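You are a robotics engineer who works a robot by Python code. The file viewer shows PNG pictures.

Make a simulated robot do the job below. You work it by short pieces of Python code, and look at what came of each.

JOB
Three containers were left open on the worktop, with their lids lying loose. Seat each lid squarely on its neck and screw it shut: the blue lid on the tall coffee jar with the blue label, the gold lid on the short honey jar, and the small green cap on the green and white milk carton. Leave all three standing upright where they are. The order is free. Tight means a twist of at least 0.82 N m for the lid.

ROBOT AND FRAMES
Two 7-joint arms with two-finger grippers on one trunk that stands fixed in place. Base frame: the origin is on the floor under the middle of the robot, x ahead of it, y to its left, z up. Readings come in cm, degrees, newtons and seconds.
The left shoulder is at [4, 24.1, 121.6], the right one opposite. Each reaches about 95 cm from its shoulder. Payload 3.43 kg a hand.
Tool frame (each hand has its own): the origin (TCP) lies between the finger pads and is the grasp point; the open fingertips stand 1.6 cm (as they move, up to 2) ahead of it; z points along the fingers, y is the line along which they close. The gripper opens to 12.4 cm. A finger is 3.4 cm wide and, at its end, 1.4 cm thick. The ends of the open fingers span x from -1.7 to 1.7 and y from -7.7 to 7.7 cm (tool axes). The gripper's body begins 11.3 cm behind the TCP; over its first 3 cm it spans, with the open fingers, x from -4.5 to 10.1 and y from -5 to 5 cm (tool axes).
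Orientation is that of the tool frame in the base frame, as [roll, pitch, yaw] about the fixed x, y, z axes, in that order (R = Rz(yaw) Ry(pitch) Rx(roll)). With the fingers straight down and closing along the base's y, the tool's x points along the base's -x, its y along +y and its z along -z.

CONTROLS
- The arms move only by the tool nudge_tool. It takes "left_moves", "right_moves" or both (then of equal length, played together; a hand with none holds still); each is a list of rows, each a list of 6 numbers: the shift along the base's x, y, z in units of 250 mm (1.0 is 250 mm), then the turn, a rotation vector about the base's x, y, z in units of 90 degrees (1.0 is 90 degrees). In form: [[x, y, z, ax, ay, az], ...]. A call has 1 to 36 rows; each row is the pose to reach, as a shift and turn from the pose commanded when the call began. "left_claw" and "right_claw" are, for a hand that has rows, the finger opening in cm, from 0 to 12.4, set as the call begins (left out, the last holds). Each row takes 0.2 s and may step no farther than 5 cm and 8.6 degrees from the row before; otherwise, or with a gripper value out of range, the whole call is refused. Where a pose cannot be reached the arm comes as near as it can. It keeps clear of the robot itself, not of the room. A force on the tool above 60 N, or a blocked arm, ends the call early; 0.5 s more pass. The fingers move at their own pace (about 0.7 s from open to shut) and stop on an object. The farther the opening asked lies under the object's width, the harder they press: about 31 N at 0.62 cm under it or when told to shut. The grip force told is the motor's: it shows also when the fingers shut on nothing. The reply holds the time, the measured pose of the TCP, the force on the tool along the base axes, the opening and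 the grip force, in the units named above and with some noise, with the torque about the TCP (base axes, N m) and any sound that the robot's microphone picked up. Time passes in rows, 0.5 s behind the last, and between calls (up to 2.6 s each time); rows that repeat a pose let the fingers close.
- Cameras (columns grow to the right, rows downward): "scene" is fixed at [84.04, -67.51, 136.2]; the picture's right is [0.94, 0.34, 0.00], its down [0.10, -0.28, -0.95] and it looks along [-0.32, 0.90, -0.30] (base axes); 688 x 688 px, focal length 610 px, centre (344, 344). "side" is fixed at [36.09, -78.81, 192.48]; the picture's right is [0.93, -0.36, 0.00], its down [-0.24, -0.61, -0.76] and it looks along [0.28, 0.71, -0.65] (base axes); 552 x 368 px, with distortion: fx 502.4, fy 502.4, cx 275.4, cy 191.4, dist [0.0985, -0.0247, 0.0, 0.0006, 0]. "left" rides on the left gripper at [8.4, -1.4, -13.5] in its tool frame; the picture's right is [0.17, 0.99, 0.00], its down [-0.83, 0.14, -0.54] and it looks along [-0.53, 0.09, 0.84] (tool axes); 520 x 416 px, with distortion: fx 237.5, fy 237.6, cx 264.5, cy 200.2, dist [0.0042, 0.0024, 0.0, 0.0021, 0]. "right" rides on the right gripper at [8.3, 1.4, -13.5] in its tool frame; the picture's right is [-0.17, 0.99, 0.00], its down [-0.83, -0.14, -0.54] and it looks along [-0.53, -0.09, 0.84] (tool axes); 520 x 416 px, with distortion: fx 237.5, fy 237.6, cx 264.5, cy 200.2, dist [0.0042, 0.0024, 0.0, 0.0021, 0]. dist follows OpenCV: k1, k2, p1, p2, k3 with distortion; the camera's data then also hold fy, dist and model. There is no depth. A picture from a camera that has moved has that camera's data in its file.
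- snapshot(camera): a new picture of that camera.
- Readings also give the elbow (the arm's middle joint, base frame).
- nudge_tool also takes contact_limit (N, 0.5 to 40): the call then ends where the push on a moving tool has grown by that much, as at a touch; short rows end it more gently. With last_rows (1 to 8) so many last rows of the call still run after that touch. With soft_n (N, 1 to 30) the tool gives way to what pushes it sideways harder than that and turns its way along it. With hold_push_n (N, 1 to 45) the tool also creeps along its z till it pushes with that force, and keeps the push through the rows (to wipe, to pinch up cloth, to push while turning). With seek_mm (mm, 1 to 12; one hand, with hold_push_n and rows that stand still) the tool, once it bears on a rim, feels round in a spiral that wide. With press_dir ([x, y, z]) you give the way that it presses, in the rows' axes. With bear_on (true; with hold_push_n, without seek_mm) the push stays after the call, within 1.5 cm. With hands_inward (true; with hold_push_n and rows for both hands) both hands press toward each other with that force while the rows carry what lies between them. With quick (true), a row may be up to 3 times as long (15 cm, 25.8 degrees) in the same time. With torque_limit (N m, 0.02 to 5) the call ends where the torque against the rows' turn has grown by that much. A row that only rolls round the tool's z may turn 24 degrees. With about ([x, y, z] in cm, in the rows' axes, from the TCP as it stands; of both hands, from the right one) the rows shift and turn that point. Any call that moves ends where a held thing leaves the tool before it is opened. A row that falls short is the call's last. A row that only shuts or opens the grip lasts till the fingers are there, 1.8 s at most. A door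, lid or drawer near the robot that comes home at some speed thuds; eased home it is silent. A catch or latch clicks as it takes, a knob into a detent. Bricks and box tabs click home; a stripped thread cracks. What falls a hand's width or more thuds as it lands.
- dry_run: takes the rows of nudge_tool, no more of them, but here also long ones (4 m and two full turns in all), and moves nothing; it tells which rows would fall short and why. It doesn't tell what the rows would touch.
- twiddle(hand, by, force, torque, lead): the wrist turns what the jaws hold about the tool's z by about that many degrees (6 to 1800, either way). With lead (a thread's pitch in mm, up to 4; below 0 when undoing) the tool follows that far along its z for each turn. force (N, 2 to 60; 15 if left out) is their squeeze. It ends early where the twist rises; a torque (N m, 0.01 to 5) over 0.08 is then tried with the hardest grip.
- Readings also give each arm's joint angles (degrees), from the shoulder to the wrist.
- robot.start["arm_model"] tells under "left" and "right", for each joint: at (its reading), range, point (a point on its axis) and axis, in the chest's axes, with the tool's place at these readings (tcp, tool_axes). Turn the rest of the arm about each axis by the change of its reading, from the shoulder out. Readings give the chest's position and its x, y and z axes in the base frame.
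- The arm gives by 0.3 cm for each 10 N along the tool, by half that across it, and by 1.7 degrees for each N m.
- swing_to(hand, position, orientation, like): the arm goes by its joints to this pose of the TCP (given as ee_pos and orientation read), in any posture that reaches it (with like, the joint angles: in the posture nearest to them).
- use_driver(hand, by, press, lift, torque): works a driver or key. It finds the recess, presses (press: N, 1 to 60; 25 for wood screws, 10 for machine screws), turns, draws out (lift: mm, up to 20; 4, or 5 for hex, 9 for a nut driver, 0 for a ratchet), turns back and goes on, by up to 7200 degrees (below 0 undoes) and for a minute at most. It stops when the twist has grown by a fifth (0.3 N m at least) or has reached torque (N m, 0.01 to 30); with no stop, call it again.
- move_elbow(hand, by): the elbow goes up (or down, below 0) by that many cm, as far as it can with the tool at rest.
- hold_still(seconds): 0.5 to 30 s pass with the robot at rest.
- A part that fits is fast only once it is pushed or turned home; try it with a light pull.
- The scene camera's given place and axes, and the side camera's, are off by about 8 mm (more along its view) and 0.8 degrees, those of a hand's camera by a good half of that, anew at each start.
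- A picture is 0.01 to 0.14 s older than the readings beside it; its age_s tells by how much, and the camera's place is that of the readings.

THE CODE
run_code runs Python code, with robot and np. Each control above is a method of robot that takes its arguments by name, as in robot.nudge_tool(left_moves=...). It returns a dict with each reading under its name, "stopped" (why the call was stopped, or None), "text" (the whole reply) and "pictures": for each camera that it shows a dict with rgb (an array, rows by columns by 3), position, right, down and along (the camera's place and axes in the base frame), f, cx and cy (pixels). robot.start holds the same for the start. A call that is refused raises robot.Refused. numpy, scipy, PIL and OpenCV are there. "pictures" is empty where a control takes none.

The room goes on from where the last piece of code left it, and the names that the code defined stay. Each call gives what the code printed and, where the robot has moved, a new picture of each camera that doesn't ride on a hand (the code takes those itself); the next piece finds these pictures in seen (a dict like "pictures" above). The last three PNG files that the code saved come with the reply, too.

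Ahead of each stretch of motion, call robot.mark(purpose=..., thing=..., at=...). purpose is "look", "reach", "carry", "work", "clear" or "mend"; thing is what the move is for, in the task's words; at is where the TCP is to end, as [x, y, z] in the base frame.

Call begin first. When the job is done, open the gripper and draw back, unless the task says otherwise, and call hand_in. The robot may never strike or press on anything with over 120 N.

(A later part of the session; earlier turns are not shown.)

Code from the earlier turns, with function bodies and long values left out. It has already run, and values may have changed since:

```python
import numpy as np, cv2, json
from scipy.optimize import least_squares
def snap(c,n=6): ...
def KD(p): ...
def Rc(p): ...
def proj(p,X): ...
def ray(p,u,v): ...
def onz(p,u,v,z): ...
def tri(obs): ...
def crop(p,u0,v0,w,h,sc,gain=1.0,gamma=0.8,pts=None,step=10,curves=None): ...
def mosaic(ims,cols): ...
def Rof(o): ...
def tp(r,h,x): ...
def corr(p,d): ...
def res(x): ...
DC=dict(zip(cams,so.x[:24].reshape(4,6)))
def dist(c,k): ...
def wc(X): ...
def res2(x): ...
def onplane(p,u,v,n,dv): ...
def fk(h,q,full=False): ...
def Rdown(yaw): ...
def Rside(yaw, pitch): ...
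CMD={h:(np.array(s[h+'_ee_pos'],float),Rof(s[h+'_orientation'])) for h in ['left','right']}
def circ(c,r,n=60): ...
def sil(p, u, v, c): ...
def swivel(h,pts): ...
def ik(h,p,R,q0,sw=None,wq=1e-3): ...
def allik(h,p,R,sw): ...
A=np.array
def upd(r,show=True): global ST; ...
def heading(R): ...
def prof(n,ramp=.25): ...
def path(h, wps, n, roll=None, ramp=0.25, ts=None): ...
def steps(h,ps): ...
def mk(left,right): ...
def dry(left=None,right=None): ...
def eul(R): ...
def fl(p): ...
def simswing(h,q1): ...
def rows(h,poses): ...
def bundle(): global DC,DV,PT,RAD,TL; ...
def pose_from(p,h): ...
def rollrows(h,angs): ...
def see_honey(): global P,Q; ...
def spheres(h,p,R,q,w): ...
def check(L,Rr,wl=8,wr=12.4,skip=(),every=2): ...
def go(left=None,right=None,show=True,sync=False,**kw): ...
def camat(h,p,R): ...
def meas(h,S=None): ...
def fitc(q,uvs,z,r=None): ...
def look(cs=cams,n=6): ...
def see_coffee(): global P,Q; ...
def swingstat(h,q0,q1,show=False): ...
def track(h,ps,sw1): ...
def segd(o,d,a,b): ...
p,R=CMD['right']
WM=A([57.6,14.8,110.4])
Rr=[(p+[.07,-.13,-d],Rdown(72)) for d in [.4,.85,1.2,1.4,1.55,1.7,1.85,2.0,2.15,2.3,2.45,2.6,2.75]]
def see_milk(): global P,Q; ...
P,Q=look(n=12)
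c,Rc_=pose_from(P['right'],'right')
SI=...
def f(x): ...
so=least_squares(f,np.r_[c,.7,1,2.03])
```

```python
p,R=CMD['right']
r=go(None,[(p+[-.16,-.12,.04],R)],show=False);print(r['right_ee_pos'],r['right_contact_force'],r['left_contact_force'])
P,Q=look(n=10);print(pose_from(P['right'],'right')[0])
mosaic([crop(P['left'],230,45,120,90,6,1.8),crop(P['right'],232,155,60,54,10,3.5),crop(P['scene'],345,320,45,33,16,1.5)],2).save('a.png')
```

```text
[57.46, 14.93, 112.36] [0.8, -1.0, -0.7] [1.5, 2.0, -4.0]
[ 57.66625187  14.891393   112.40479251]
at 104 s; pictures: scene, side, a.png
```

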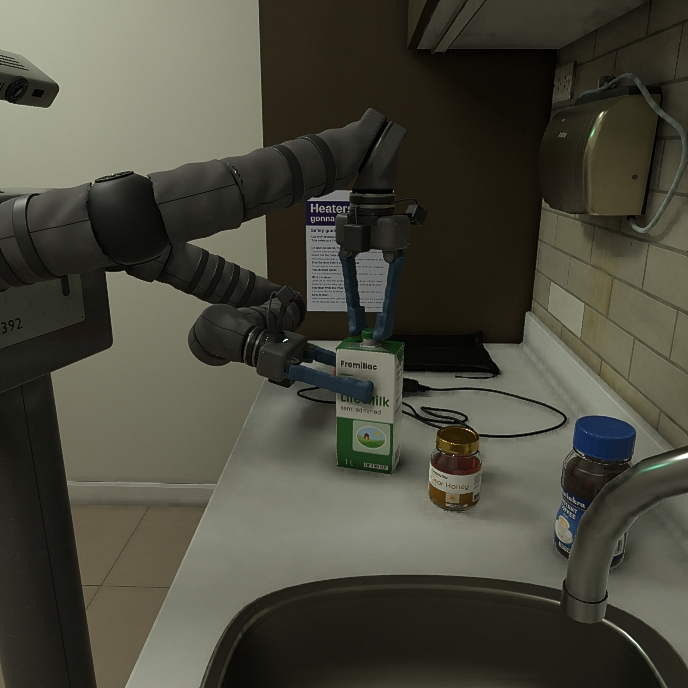

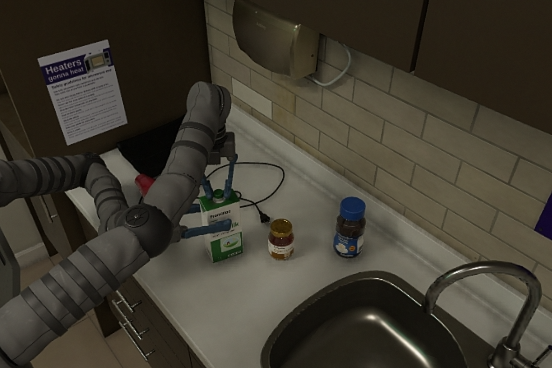

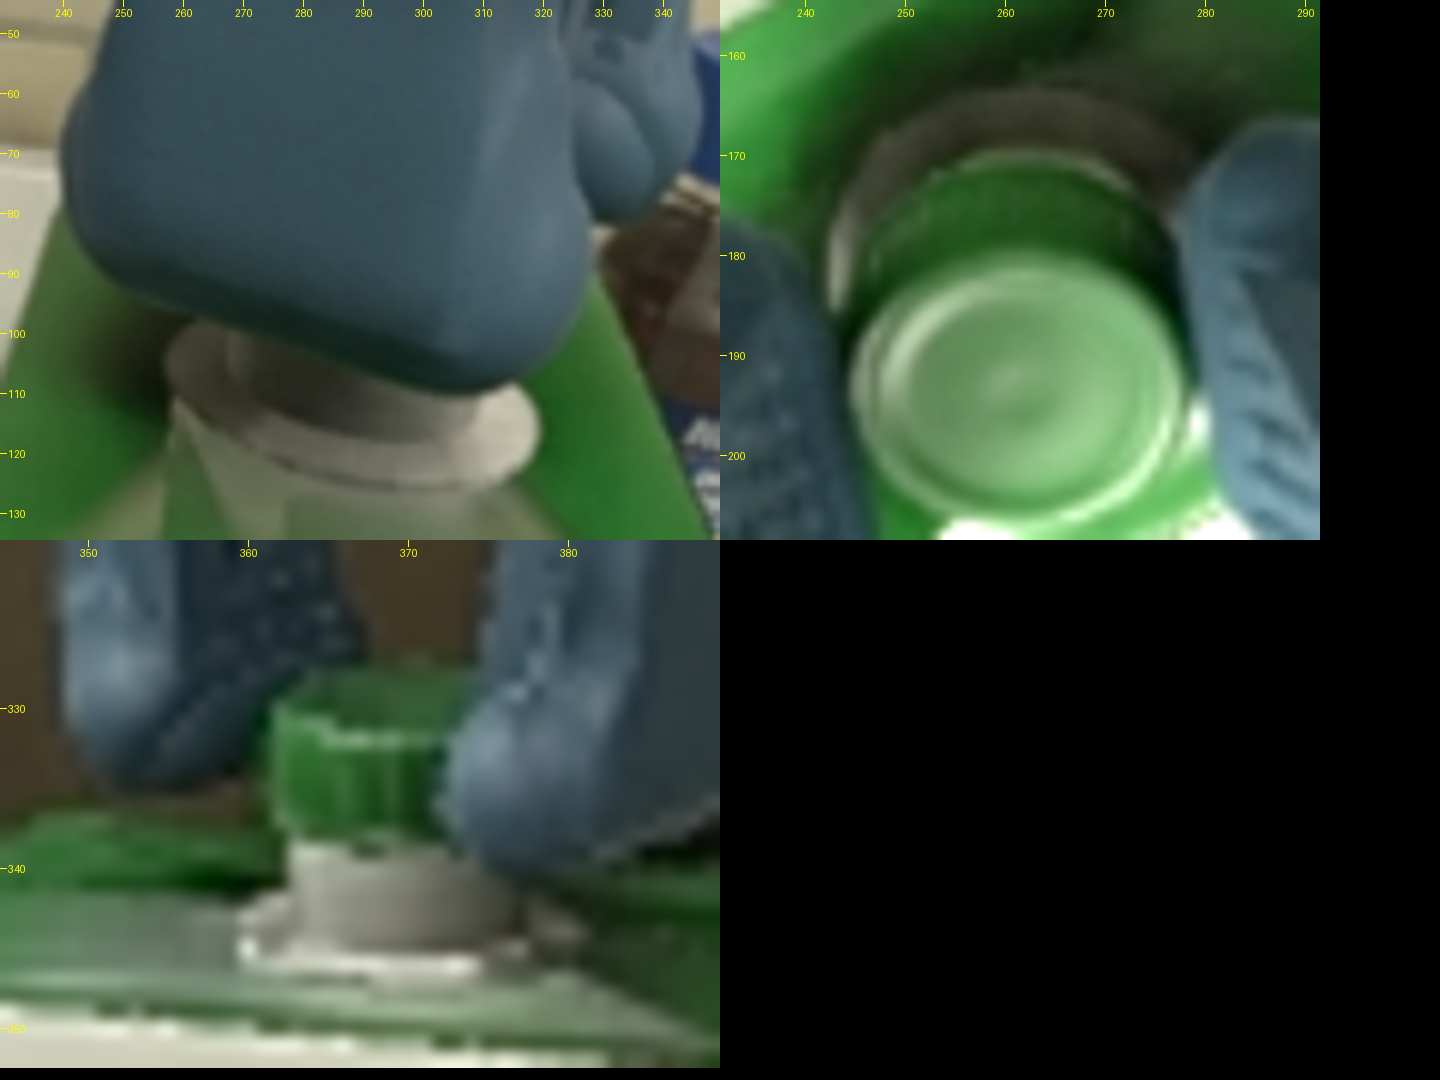

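```python
p,R=CMD['right']
r=go(None,[(p-[0,0,d],R) for d in np.arange(1,11)*.14],contact_limit=5)
see_milk()
```

```text
time: 105.5
left_ee_pos: [56.93, 14.86, 103.55]
left_orientation: [-179.7, -78.0, 3.8]
left_contact_force: [1.1, 1.3, -5.0]
left_wrist_torque: [0.1, 0.02, -0.03]
left_width: 6.04
left_grip_force: 28.0
left_joint angles: [52.9, 41.1, -76.1, 133.3, 20.7, -112.9, -62.6]
left_elbow: [28.05, 45.86, 104.51]
right_ee_pos: [57.42, 14.79, 112.13]
right_orientation: [179.9, -0.2, 71.9]
right_contact_force: [-0.3, 0.1, 2.2]
right_wrist_torque: [-0.01, 0.01, -0.03]
right_width: 2.68
right_grip_force: 30.5
right_joint angles: [101.5, -16.1, -79.0, 40.6, 138.1, -129.6, -147.3]
right_elbow: [37.61, -10.83, 129.06]
right joints allow a turn about the tool's z of: [330.0, -40.0]
stopped in row 4 (right hand): the force on the tool changed by as much as was asked; the commanded pose now lies on the row's line, as far along as the tool got
tcp [ 57.61551974  14.86145285 112.30041539] left [-179.3  -78.1    3.1]
at 105 s; pictures: scene, side, a.png
```

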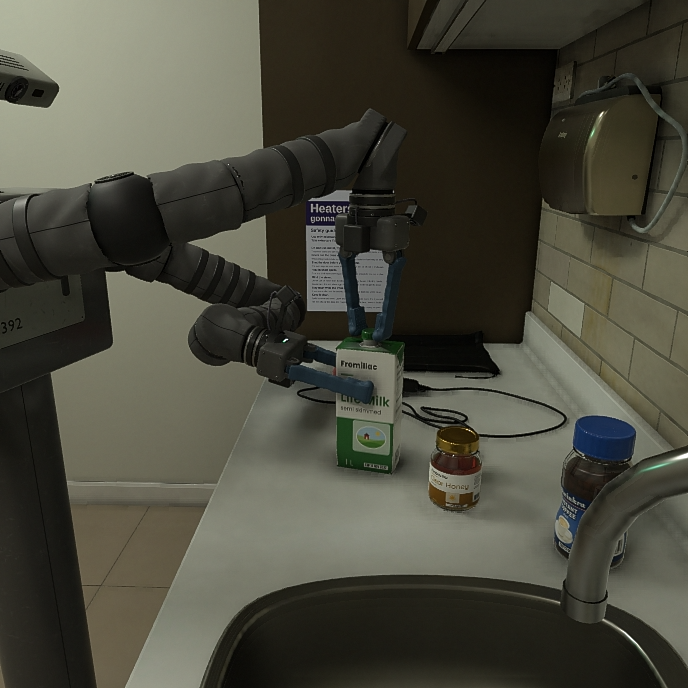

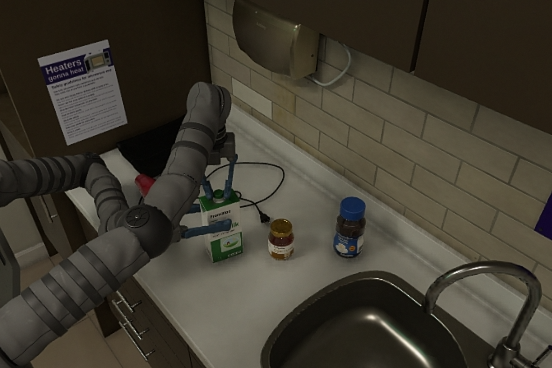

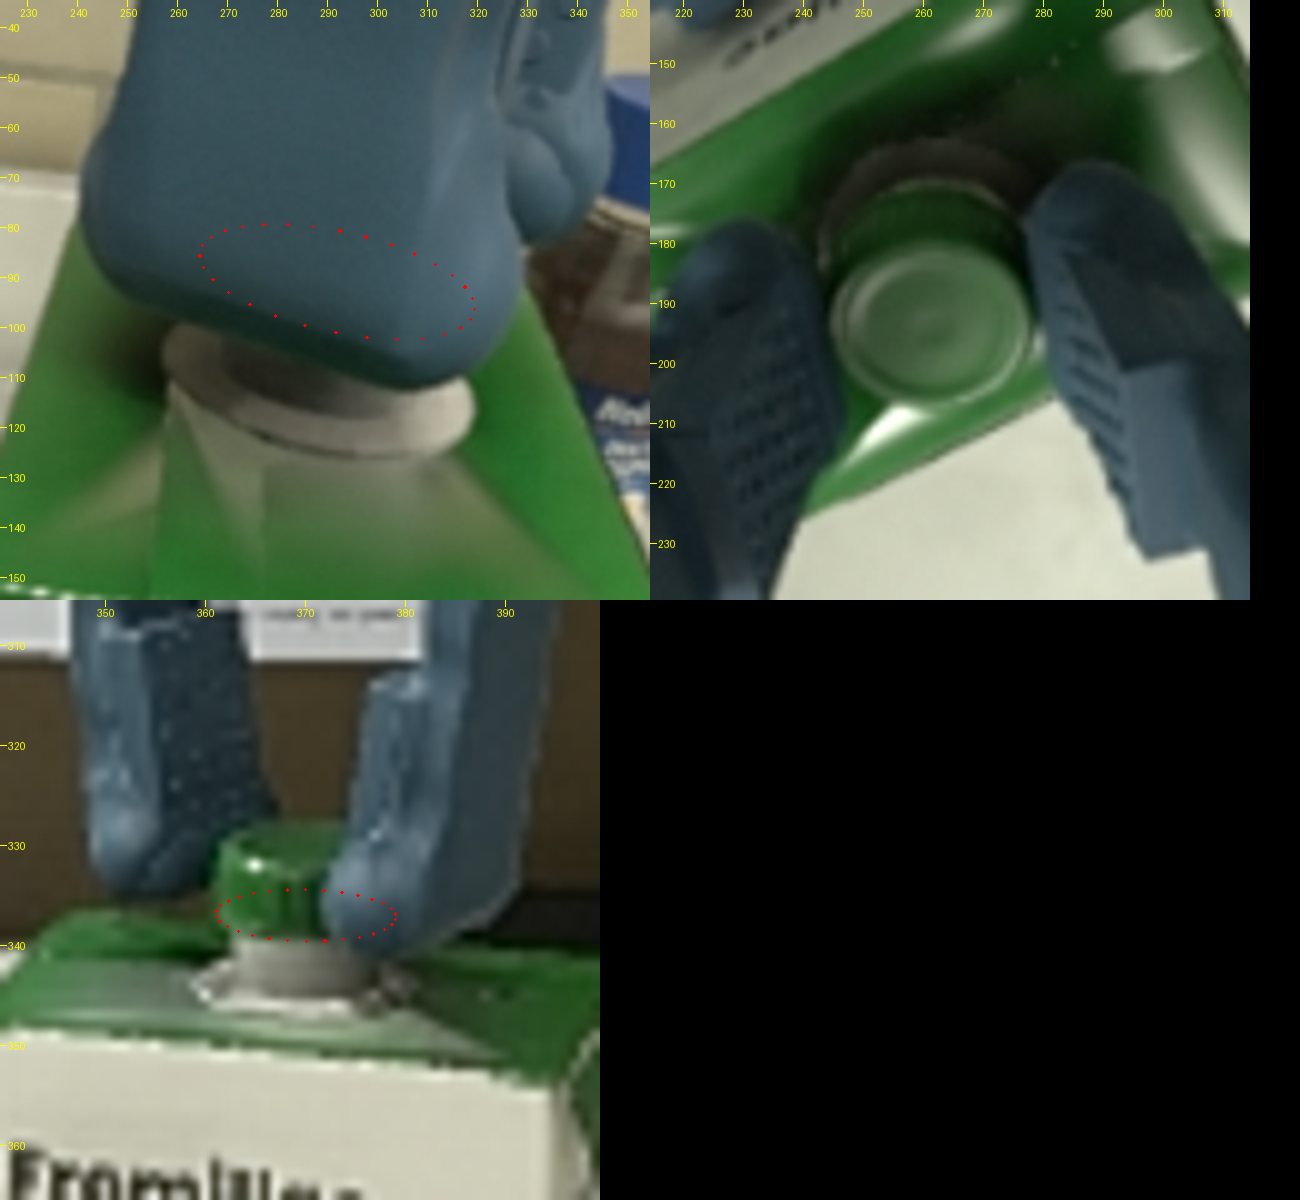

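```python
robot.mark(purpose='work',thing='green cap',at=fl(CMD['right'][0]-[0,0,.5]))
r=go(None,[CMD['right']]*3,hold_push_n=8,seek_mm=3)
see_milk()
```

```text
time: 123.1
left_ee_pos: [56.9, 14.89, 103.57]
left_orientation: [179.6, -78.1, 4.6]
left_contact_force: [-1.3, 1.4, -7.9]
left_mean force: [0.27, 0.4, -6.45]
left_wrist_torque: [-0.06, -0.05, -0.05]
left_width: 6.04
left_grip_force: 28.4
left_joint angles: [52.8, 41.2, -76.0, 133.3, 20.6, -112.8, -62.5]
left_elbow: [27.93, 45.87, 104.37]
right_ee_pos: [57.43, 14.79, 111.73]
right_orientation: [179.7, 0.2, 72.4]
right_contact_force: [3.3, -2.4, 8.5]
right_mean force: [0.03, 0.11, 7.68]
right_wrist_torque: [-0.02, -0.06, 0.02]
right_width: 2.68
right_grip_force: 31.0
right_joint angles: [99.9, -16.3, -76.2, 41.1, 135.7, -131.6, -146.2]
right_elbow: [37.74, -10.79, 128.14]
right joints allow a turn about the tool's z of: [330.0, -40.0]
the right tool went since the first touch: [-0.05, 0.06, 0.01]
tcp [ 57.52791483  14.76320697 112.03220327] left [179.9 -78.1   4. ]
at 123 s; pictures: scene, side, a.png
```

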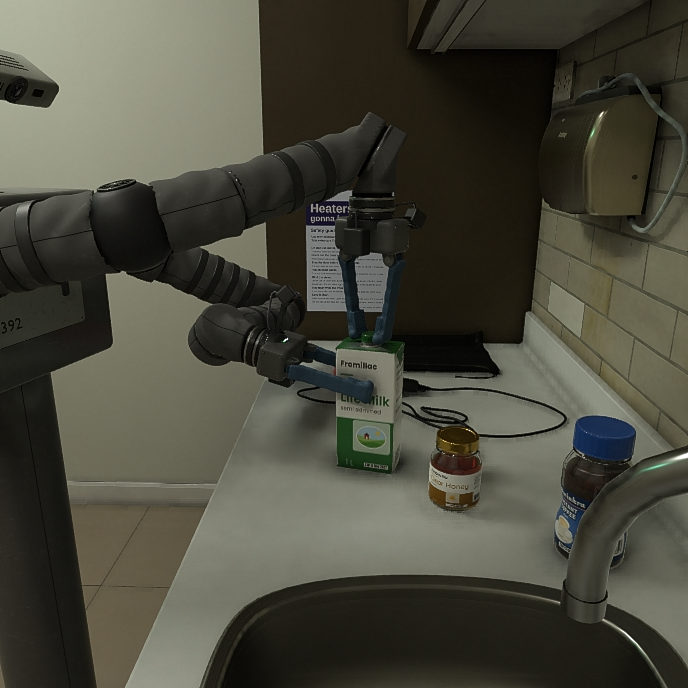

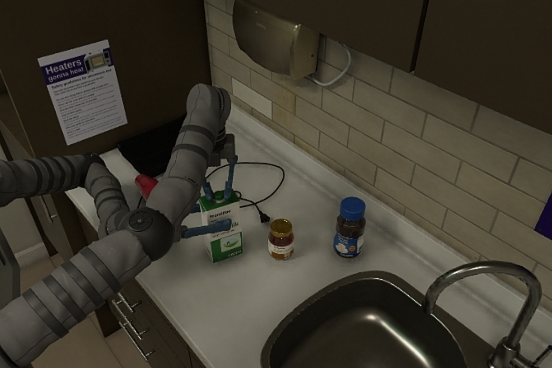

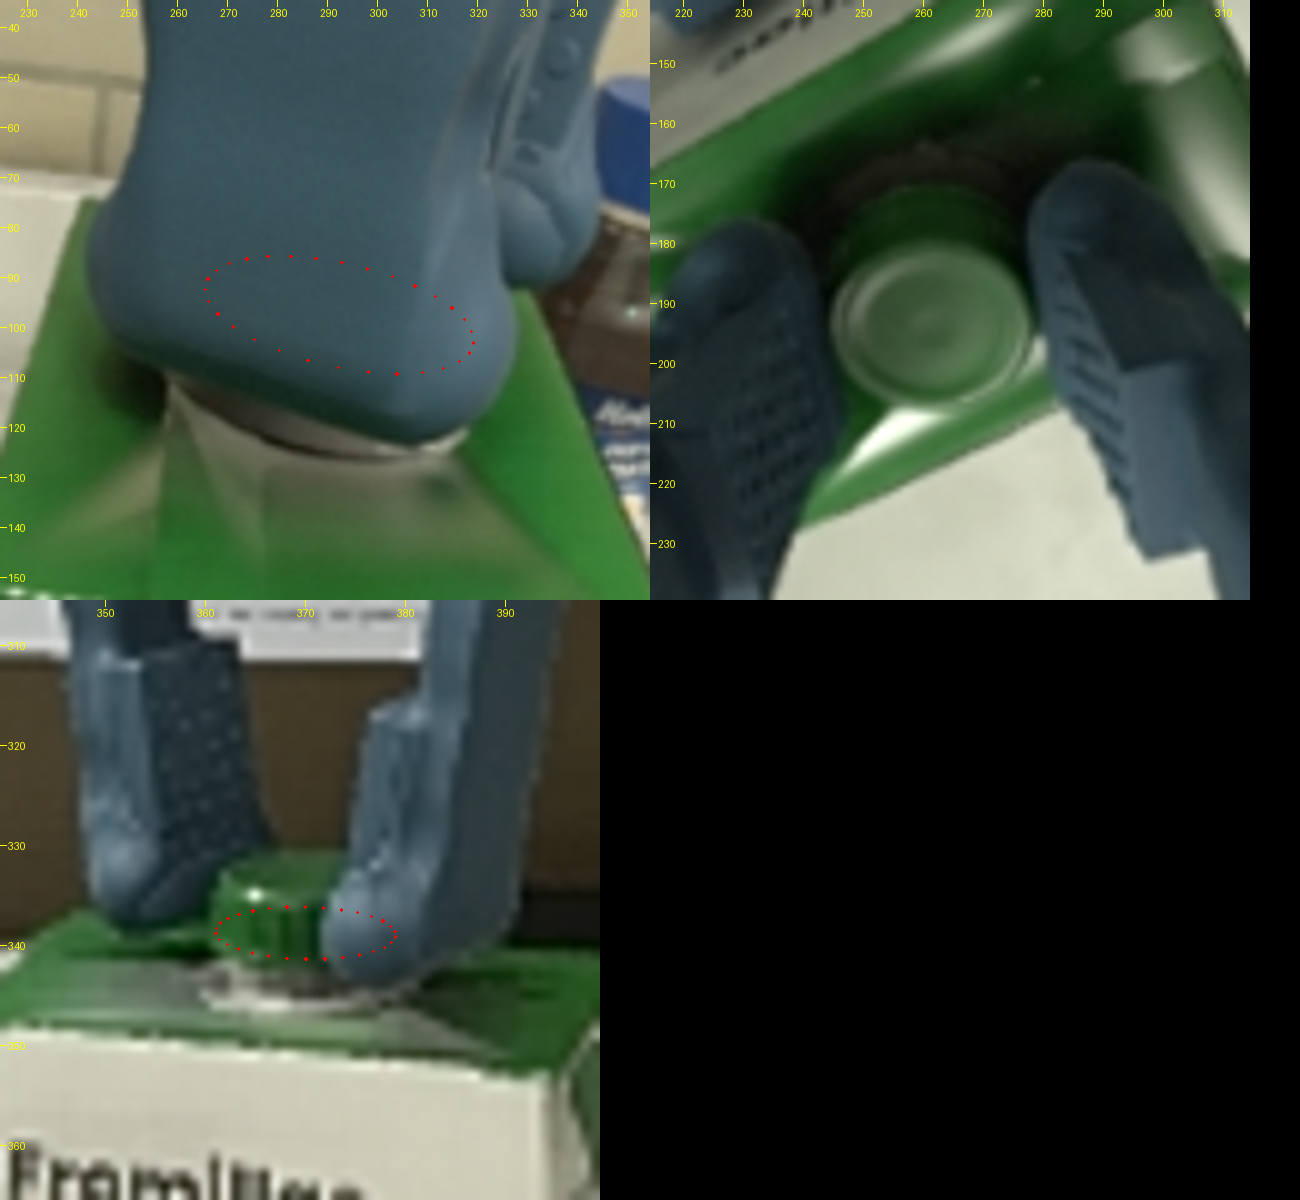

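```python
H0=heading(CMD['right'][1])
r=go(None,rollrows('right',np.cumsum([4,10]+[15]*13+[9]+[4]*20)),hold_push_n=7,torque_limit=0.25)
see_milk()
```

```text
time: 129.0
left_ee_pos: [56.72, 14.85, 103.54]
left_orientation: [-179.4, -78.2, 3.7]
left_contact_force: [-1.4, -0.8, -6.7]
left_wrist_torque: [0.05, 0.07, 0.29]
left_width: 6.04
left_grip_force: 28.5
left_joint angles: [52.7, 41.0, -76.0, 133.4, 20.5, -113.3, -62.5]
left_elbow: [28.07, 46.03, 103.91]
right_ee_pos: [57.42, 14.87, 111.63]
right_orientation: [179.9, 0.1, 176.5]
right_contact_force: [0.8, 1.3, 2.0]
right_wrist_torque: [0.08, -0.01, -0.31]
right_width: 2.68
right_grip_force: 30.5
right_joint angles: [115.2, -17.8, -115.3, 41.0, 164.4, -107.3, 90.3]
right_elbow: [35.49, -9.82, 134.7]
right joints allow a turn about the tool's z of: [80.0, -300.0]
stopped in row 27 (right hand): the torque grew by the amount asked; the commanded pose is now the measured one
tcp [ 57.39122114  14.86768637 111.56966231] left [-179.4  -78.2    3.4]
at 129 s; pictures: scene, side, a.png
```

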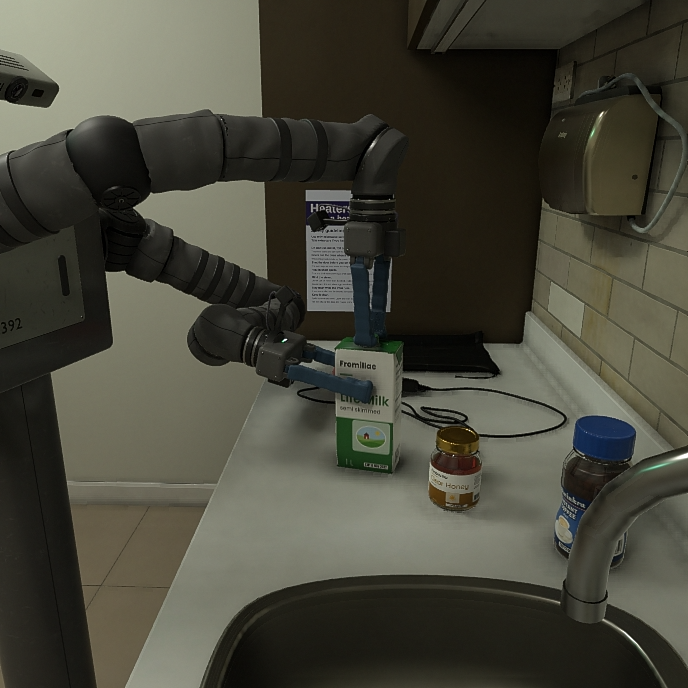

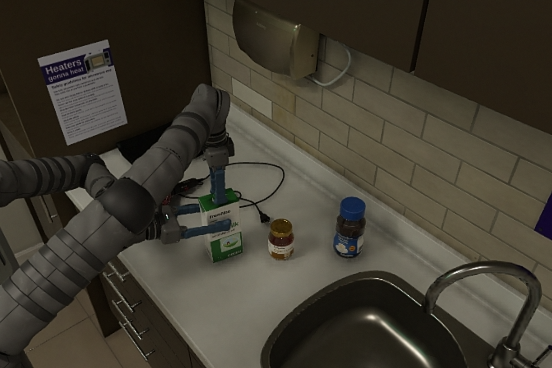

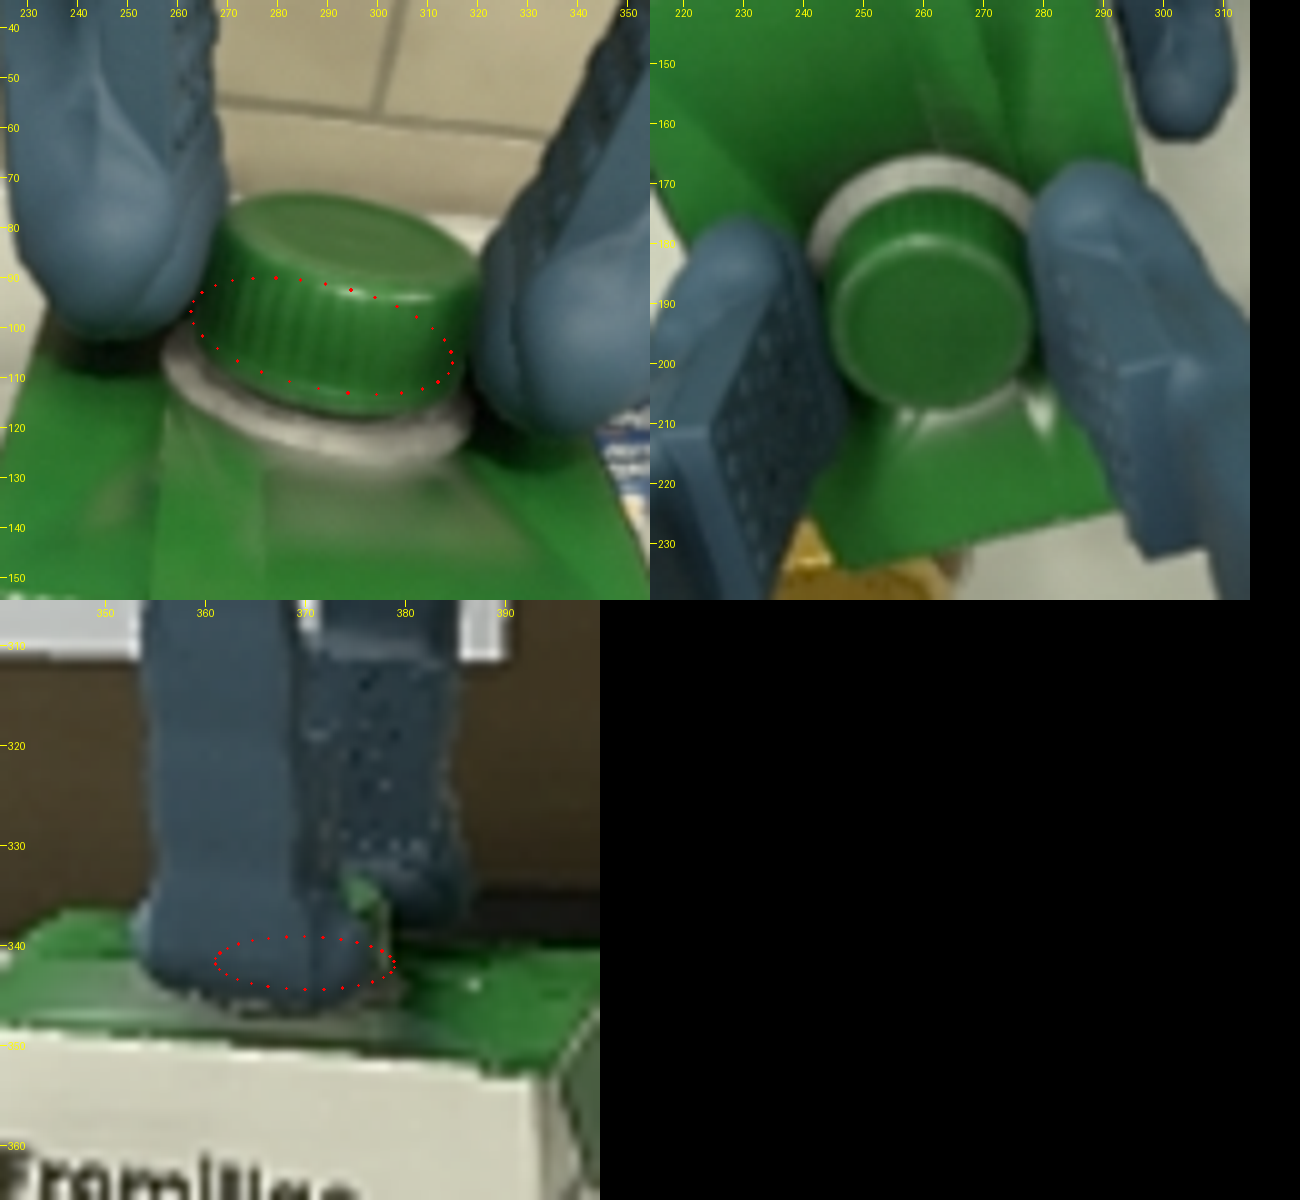

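```python
Pa=P
r=go(None,rollrows('right',[3,7,11,14,16]))
see_milk()
```

```text
time: 130.5
left_ee_pos: [56.7, 14.85, 103.55]
left_orientation: [179.1, -78.3, 3.7]
left_contact_force: [-0.5, 1.5, -5.7]
left_wrist_torque: [-0.13, 0.0, -0.49]
left_width: 6.04
left_grip_force: 27.8
left_joint angles: [53.4, 42.3, -76.8, 133.9, 19.6, -110.6, -63.0]
left_elbow: [27.85, 46.31, 104.71]
right_ee_pos: [57.37, 14.86, 111.63]
right_orientation: [-179.9, 0.3, 162.3]
right_contact_force: [0.0, -1.6, -3.2]
right_wrist_torque: [-0.03, 0.01, 0.49]
right_width: 2.68
right_grip_force: 30.3
right_joint angles: [113.3, -17.0, -110.1, 41.3, 159.8, -109.8, 107.6]
right_elbow: [35.7, -10.59, 134.21]
right joints allow a turn about the tool's z of: [60.0, -310.0]
tcp [ 57.40194348  14.9823089  111.56848266] left [179.1 -78.3   3.4]
at 130 s; pictures: scene, side, a.png
```

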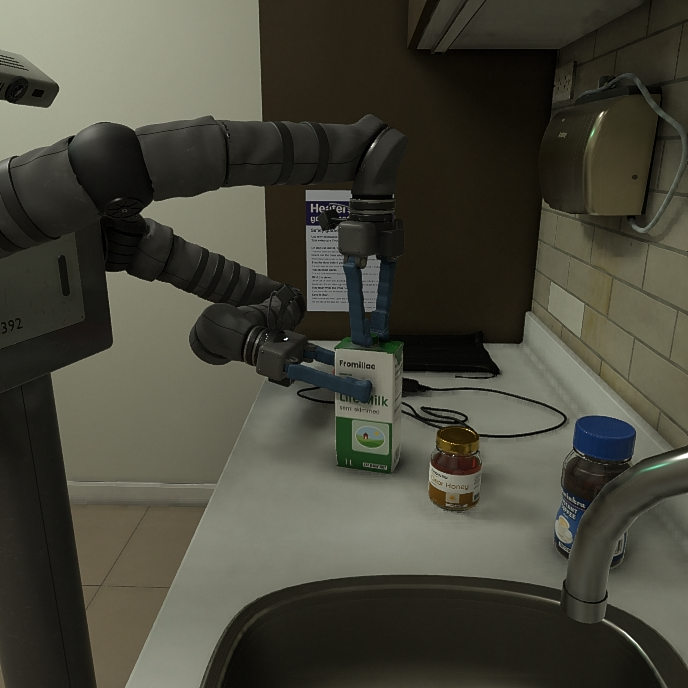

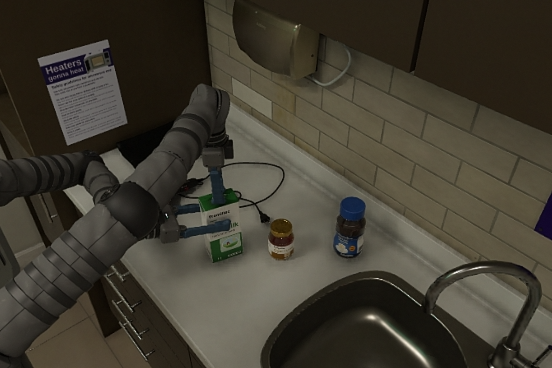

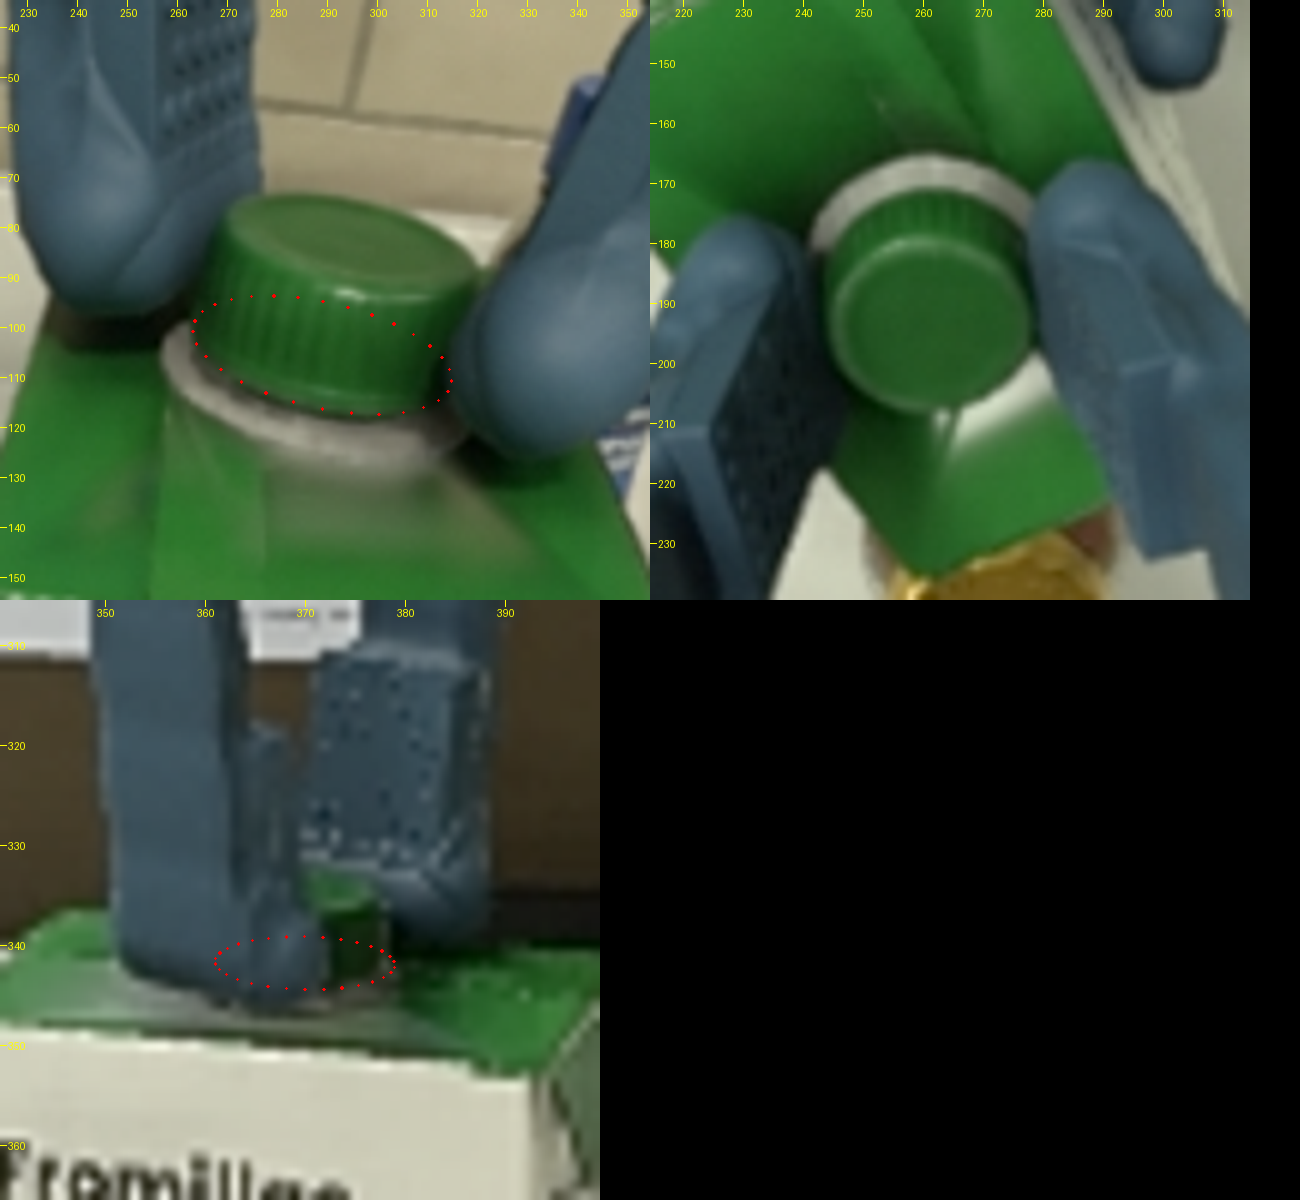

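```python
Pb=P
r=go(None,[(p-[0,0,.1],R) for p,R in rollrows('right',[2,4,6])])
see_milk()
```

```text
time: 131.5
left_ee_pos: [56.74, 14.83, 103.54]
left_orientation: [179.5, -78.1, 3.3]
left_contact_force: [1.2, 1.7, -6.7]
left_wrist_torque: [-0.1, 0.07, -0.52]
left_width: 6.04
left_grip_force: 28.9
left_joint angles: [53.4, 42.2, -76.7, 133.9, 19.9, -110.6, -63.1]
left_elbow: [27.76, 46.61, 104.77]
right_ee_pos: [57.56, 14.79, 111.58]
right_orientation: [-179.8, 0.4, 156.1]
right_contact_force: [-0.2, -1.1, 2.6]
right_wrist_torque: [0.0, -0.01, 0.52]
right_width: 2.68
right_grip_force: 30.6
right_joint angles: [111.5, -16.5, -105.6, 41.1, 156.0, -112.3, 115.8]
right_elbow: [35.97, -10.96, 133.46]
right joints allow a turn about the tool's z of: [60.0, -320.0]
tcp [ 57.36115778  14.85990323 111.50426844] left [179.9 -78.2   2.7]
at 131 s; pictures: scene, side, a.png
```

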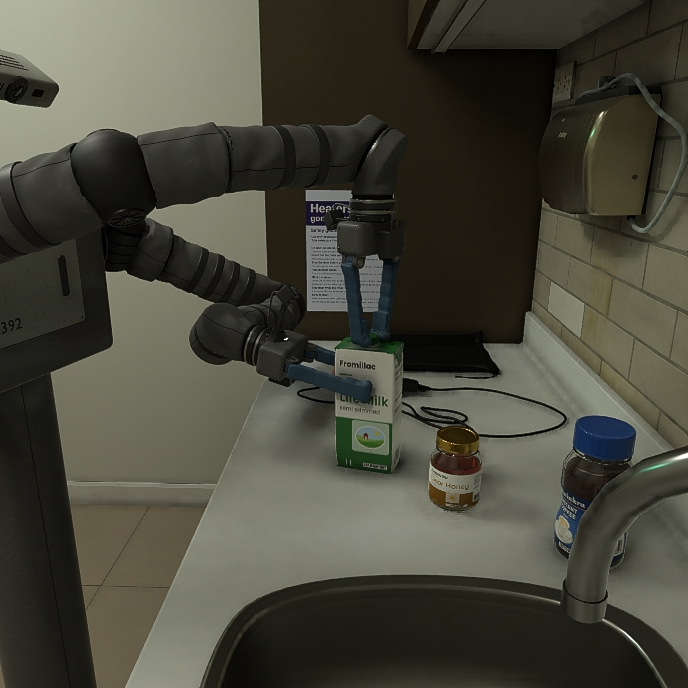

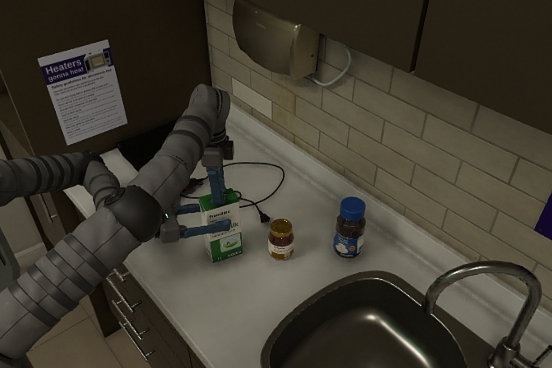

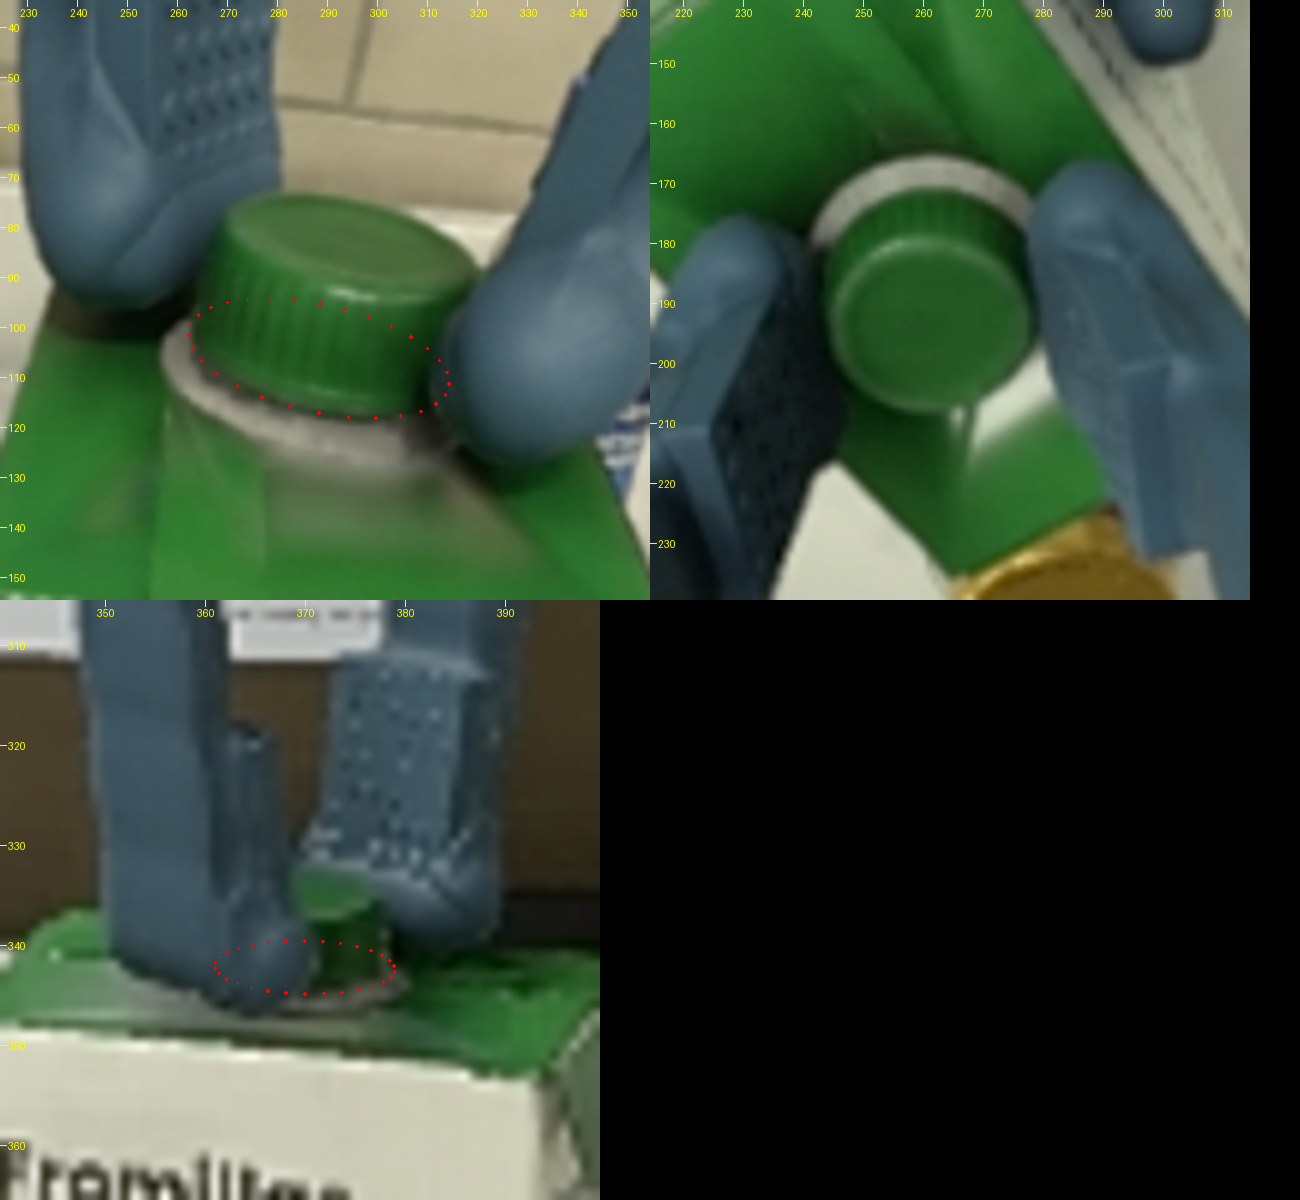

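```python
Pc=P
from scipy.ndimage import map_coordinates,gaussian_filter1d
def ribs(Pp,h,ref,cen,angs,zs):
    im=Pp[h]['rgb'][:,:,1];o=[]
    for z in zs:
        X=np.c_[cen[0]+1.3*np.cos(np.radians(angs)),cen[1]+1.3*np.sin(np.radians(angs)),z+0*angs];uv=proj(ref,X)
        o.append(map_coordinates(im,[uv[:,1],uv[:,0]],order=3))
    y=np.mean(o,0);return y-gaussian_filter1d(y,14)
refL=corr(Pb['left'],DC['left']);refR=corr(Pb['right'],DC['right'])
cl=fitc(refL,[(264,104),(275,112.3),(298,119),(308,117.5)],109.55,1.32)[0];cr=pose_from(Pb['right'],'right')[0]
for h,ref,cen,angs,zs in [('left',refL,cl,np.arange(140,195,.5),np.linspace(109.85,110.25,7)),('right',refR,cr,np.arange(125,185,.5),np.linspace(109.8,110.25,7))]:
    ys=[ribs(p,h,ref,cen,angs,zs) for p in (Pa,Pb,Pc)];w=np.hanning(len(angs))
    Ns=np.arange(24,70);am=[sum(abs((y*w*np.exp(-1j*n*np.radians(angs))).sum()) for y in ys) for n in Ns];n=Ns[np.argmax(am)]
    cs=[(y*w*np.exp(-1j*n*np.radians(angs))).sum() for y in ys]
    print(h,'ribs',n,'period',360/n,'phase deg',[round(-np.degrees(np.angle(c))/n,2) for c in cs],[round(abs(c),1) for c in cs])
mosaic([crop(p['left'],260,80,60,42,9,2.2) for p in (Pa,Pb,Pc)]+[crop(p['right'],240,162,45,30,12,2.2) for p in (Pa,Pb,Pc)],3).save('a.png')
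```

```text
left ribs 34 period 10.588235294117647 phase deg [np.float64(-2.98), np.float64(-4.75), np.float64(2.35)] [np.float64(45.7), np.float64(41.9), np.float64(43.0)]
right ribs 35 period 10.285714285714286 phase deg [np.float64(1.98), np.float64(3.58), np.float64(-4.01)] [np.float64(27.3), np.float64(51.8), np.float64(46.1)]
at 131 s; pictures: a.png
```

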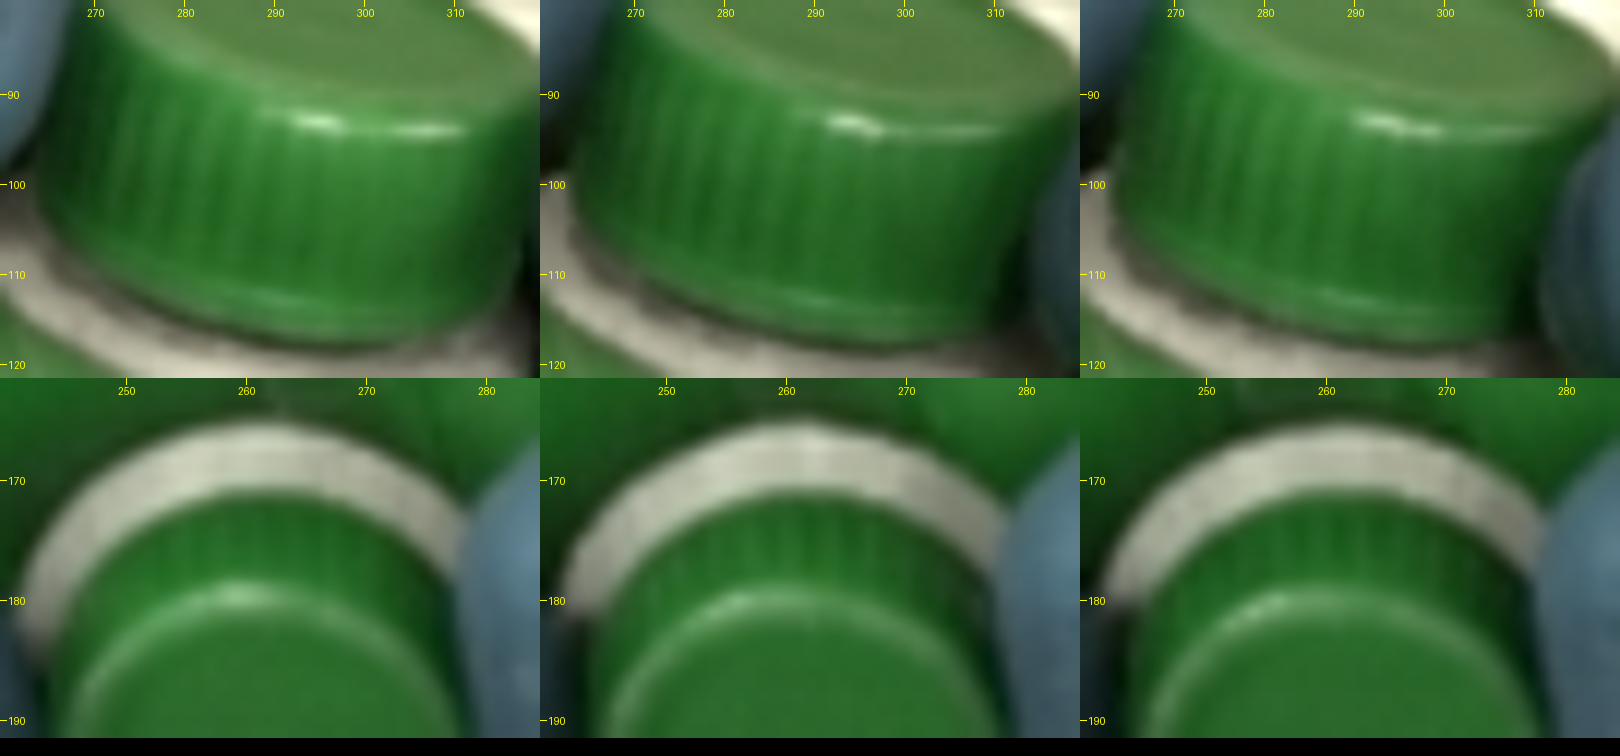

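```python
robot.mark(purpose='work',thing='green cap',at=fl(CMD['right'][0]))
r=upd(robot.twiddle(hand='right',by=40,force=60,torque=0.88,lead=3))
see_milk();Pd=P
angs=np.arange(140,195,.5);w=np.hanning(len(angs))
print([round(-np.degrees(np.angle((ribs(p,'left',refL,cl,angs,np.linspace(109.85,110.25,7))*w*np.exp(-34j*np.radians(angs))).sum()))/34,2) for p in (Pc,Pd)])
```

```text
time: 135.0
left_ee_pos: [56.75, 14.85, 103.54]
left_orientation: [-179.2, -78.0, 3.0]
left_contact_force: [-0.4, 1.2, -6.6]
left_mean force: [-0.47, 2.82, -6.11]
left_wrist_torque: [0.03, 0.12, -0.02]
left_width: 6.04
left_grip_force: 28.5
left_joint angles: [53.0, 41.4, -76.2, 133.6, 20.6, -112.5, -62.9]
left_elbow: [28.25, 45.99, 104.26]
right_ee_pos: [57.48, 14.88, 111.15]
right_orientation: [179.9, -0.2, 115.2]
right_contact_force: [0.8, 0.1, -0.1]
right_mean force: [0.23, -2.74, 1.48]
right_wrist_torque: [-0.03, -0.02, 0.0]
right_width: 3.94
right_grip_force: 0.1
right_joint angles: [110.0, -15.9, -102.8, 41.5, 153.7, -113.4, 157.9]
right_elbow: [36.29, -11.34, 132.7]
fingers rolled: 40.0
strokes: 1
tcp [ 57.50755955  14.87725796 111.24325418] left [-179.2  -78.2    2.7]
[np.float64(2.35), np.float64(2.93)]
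at 135 s; pictures: scene, side, a.png
```

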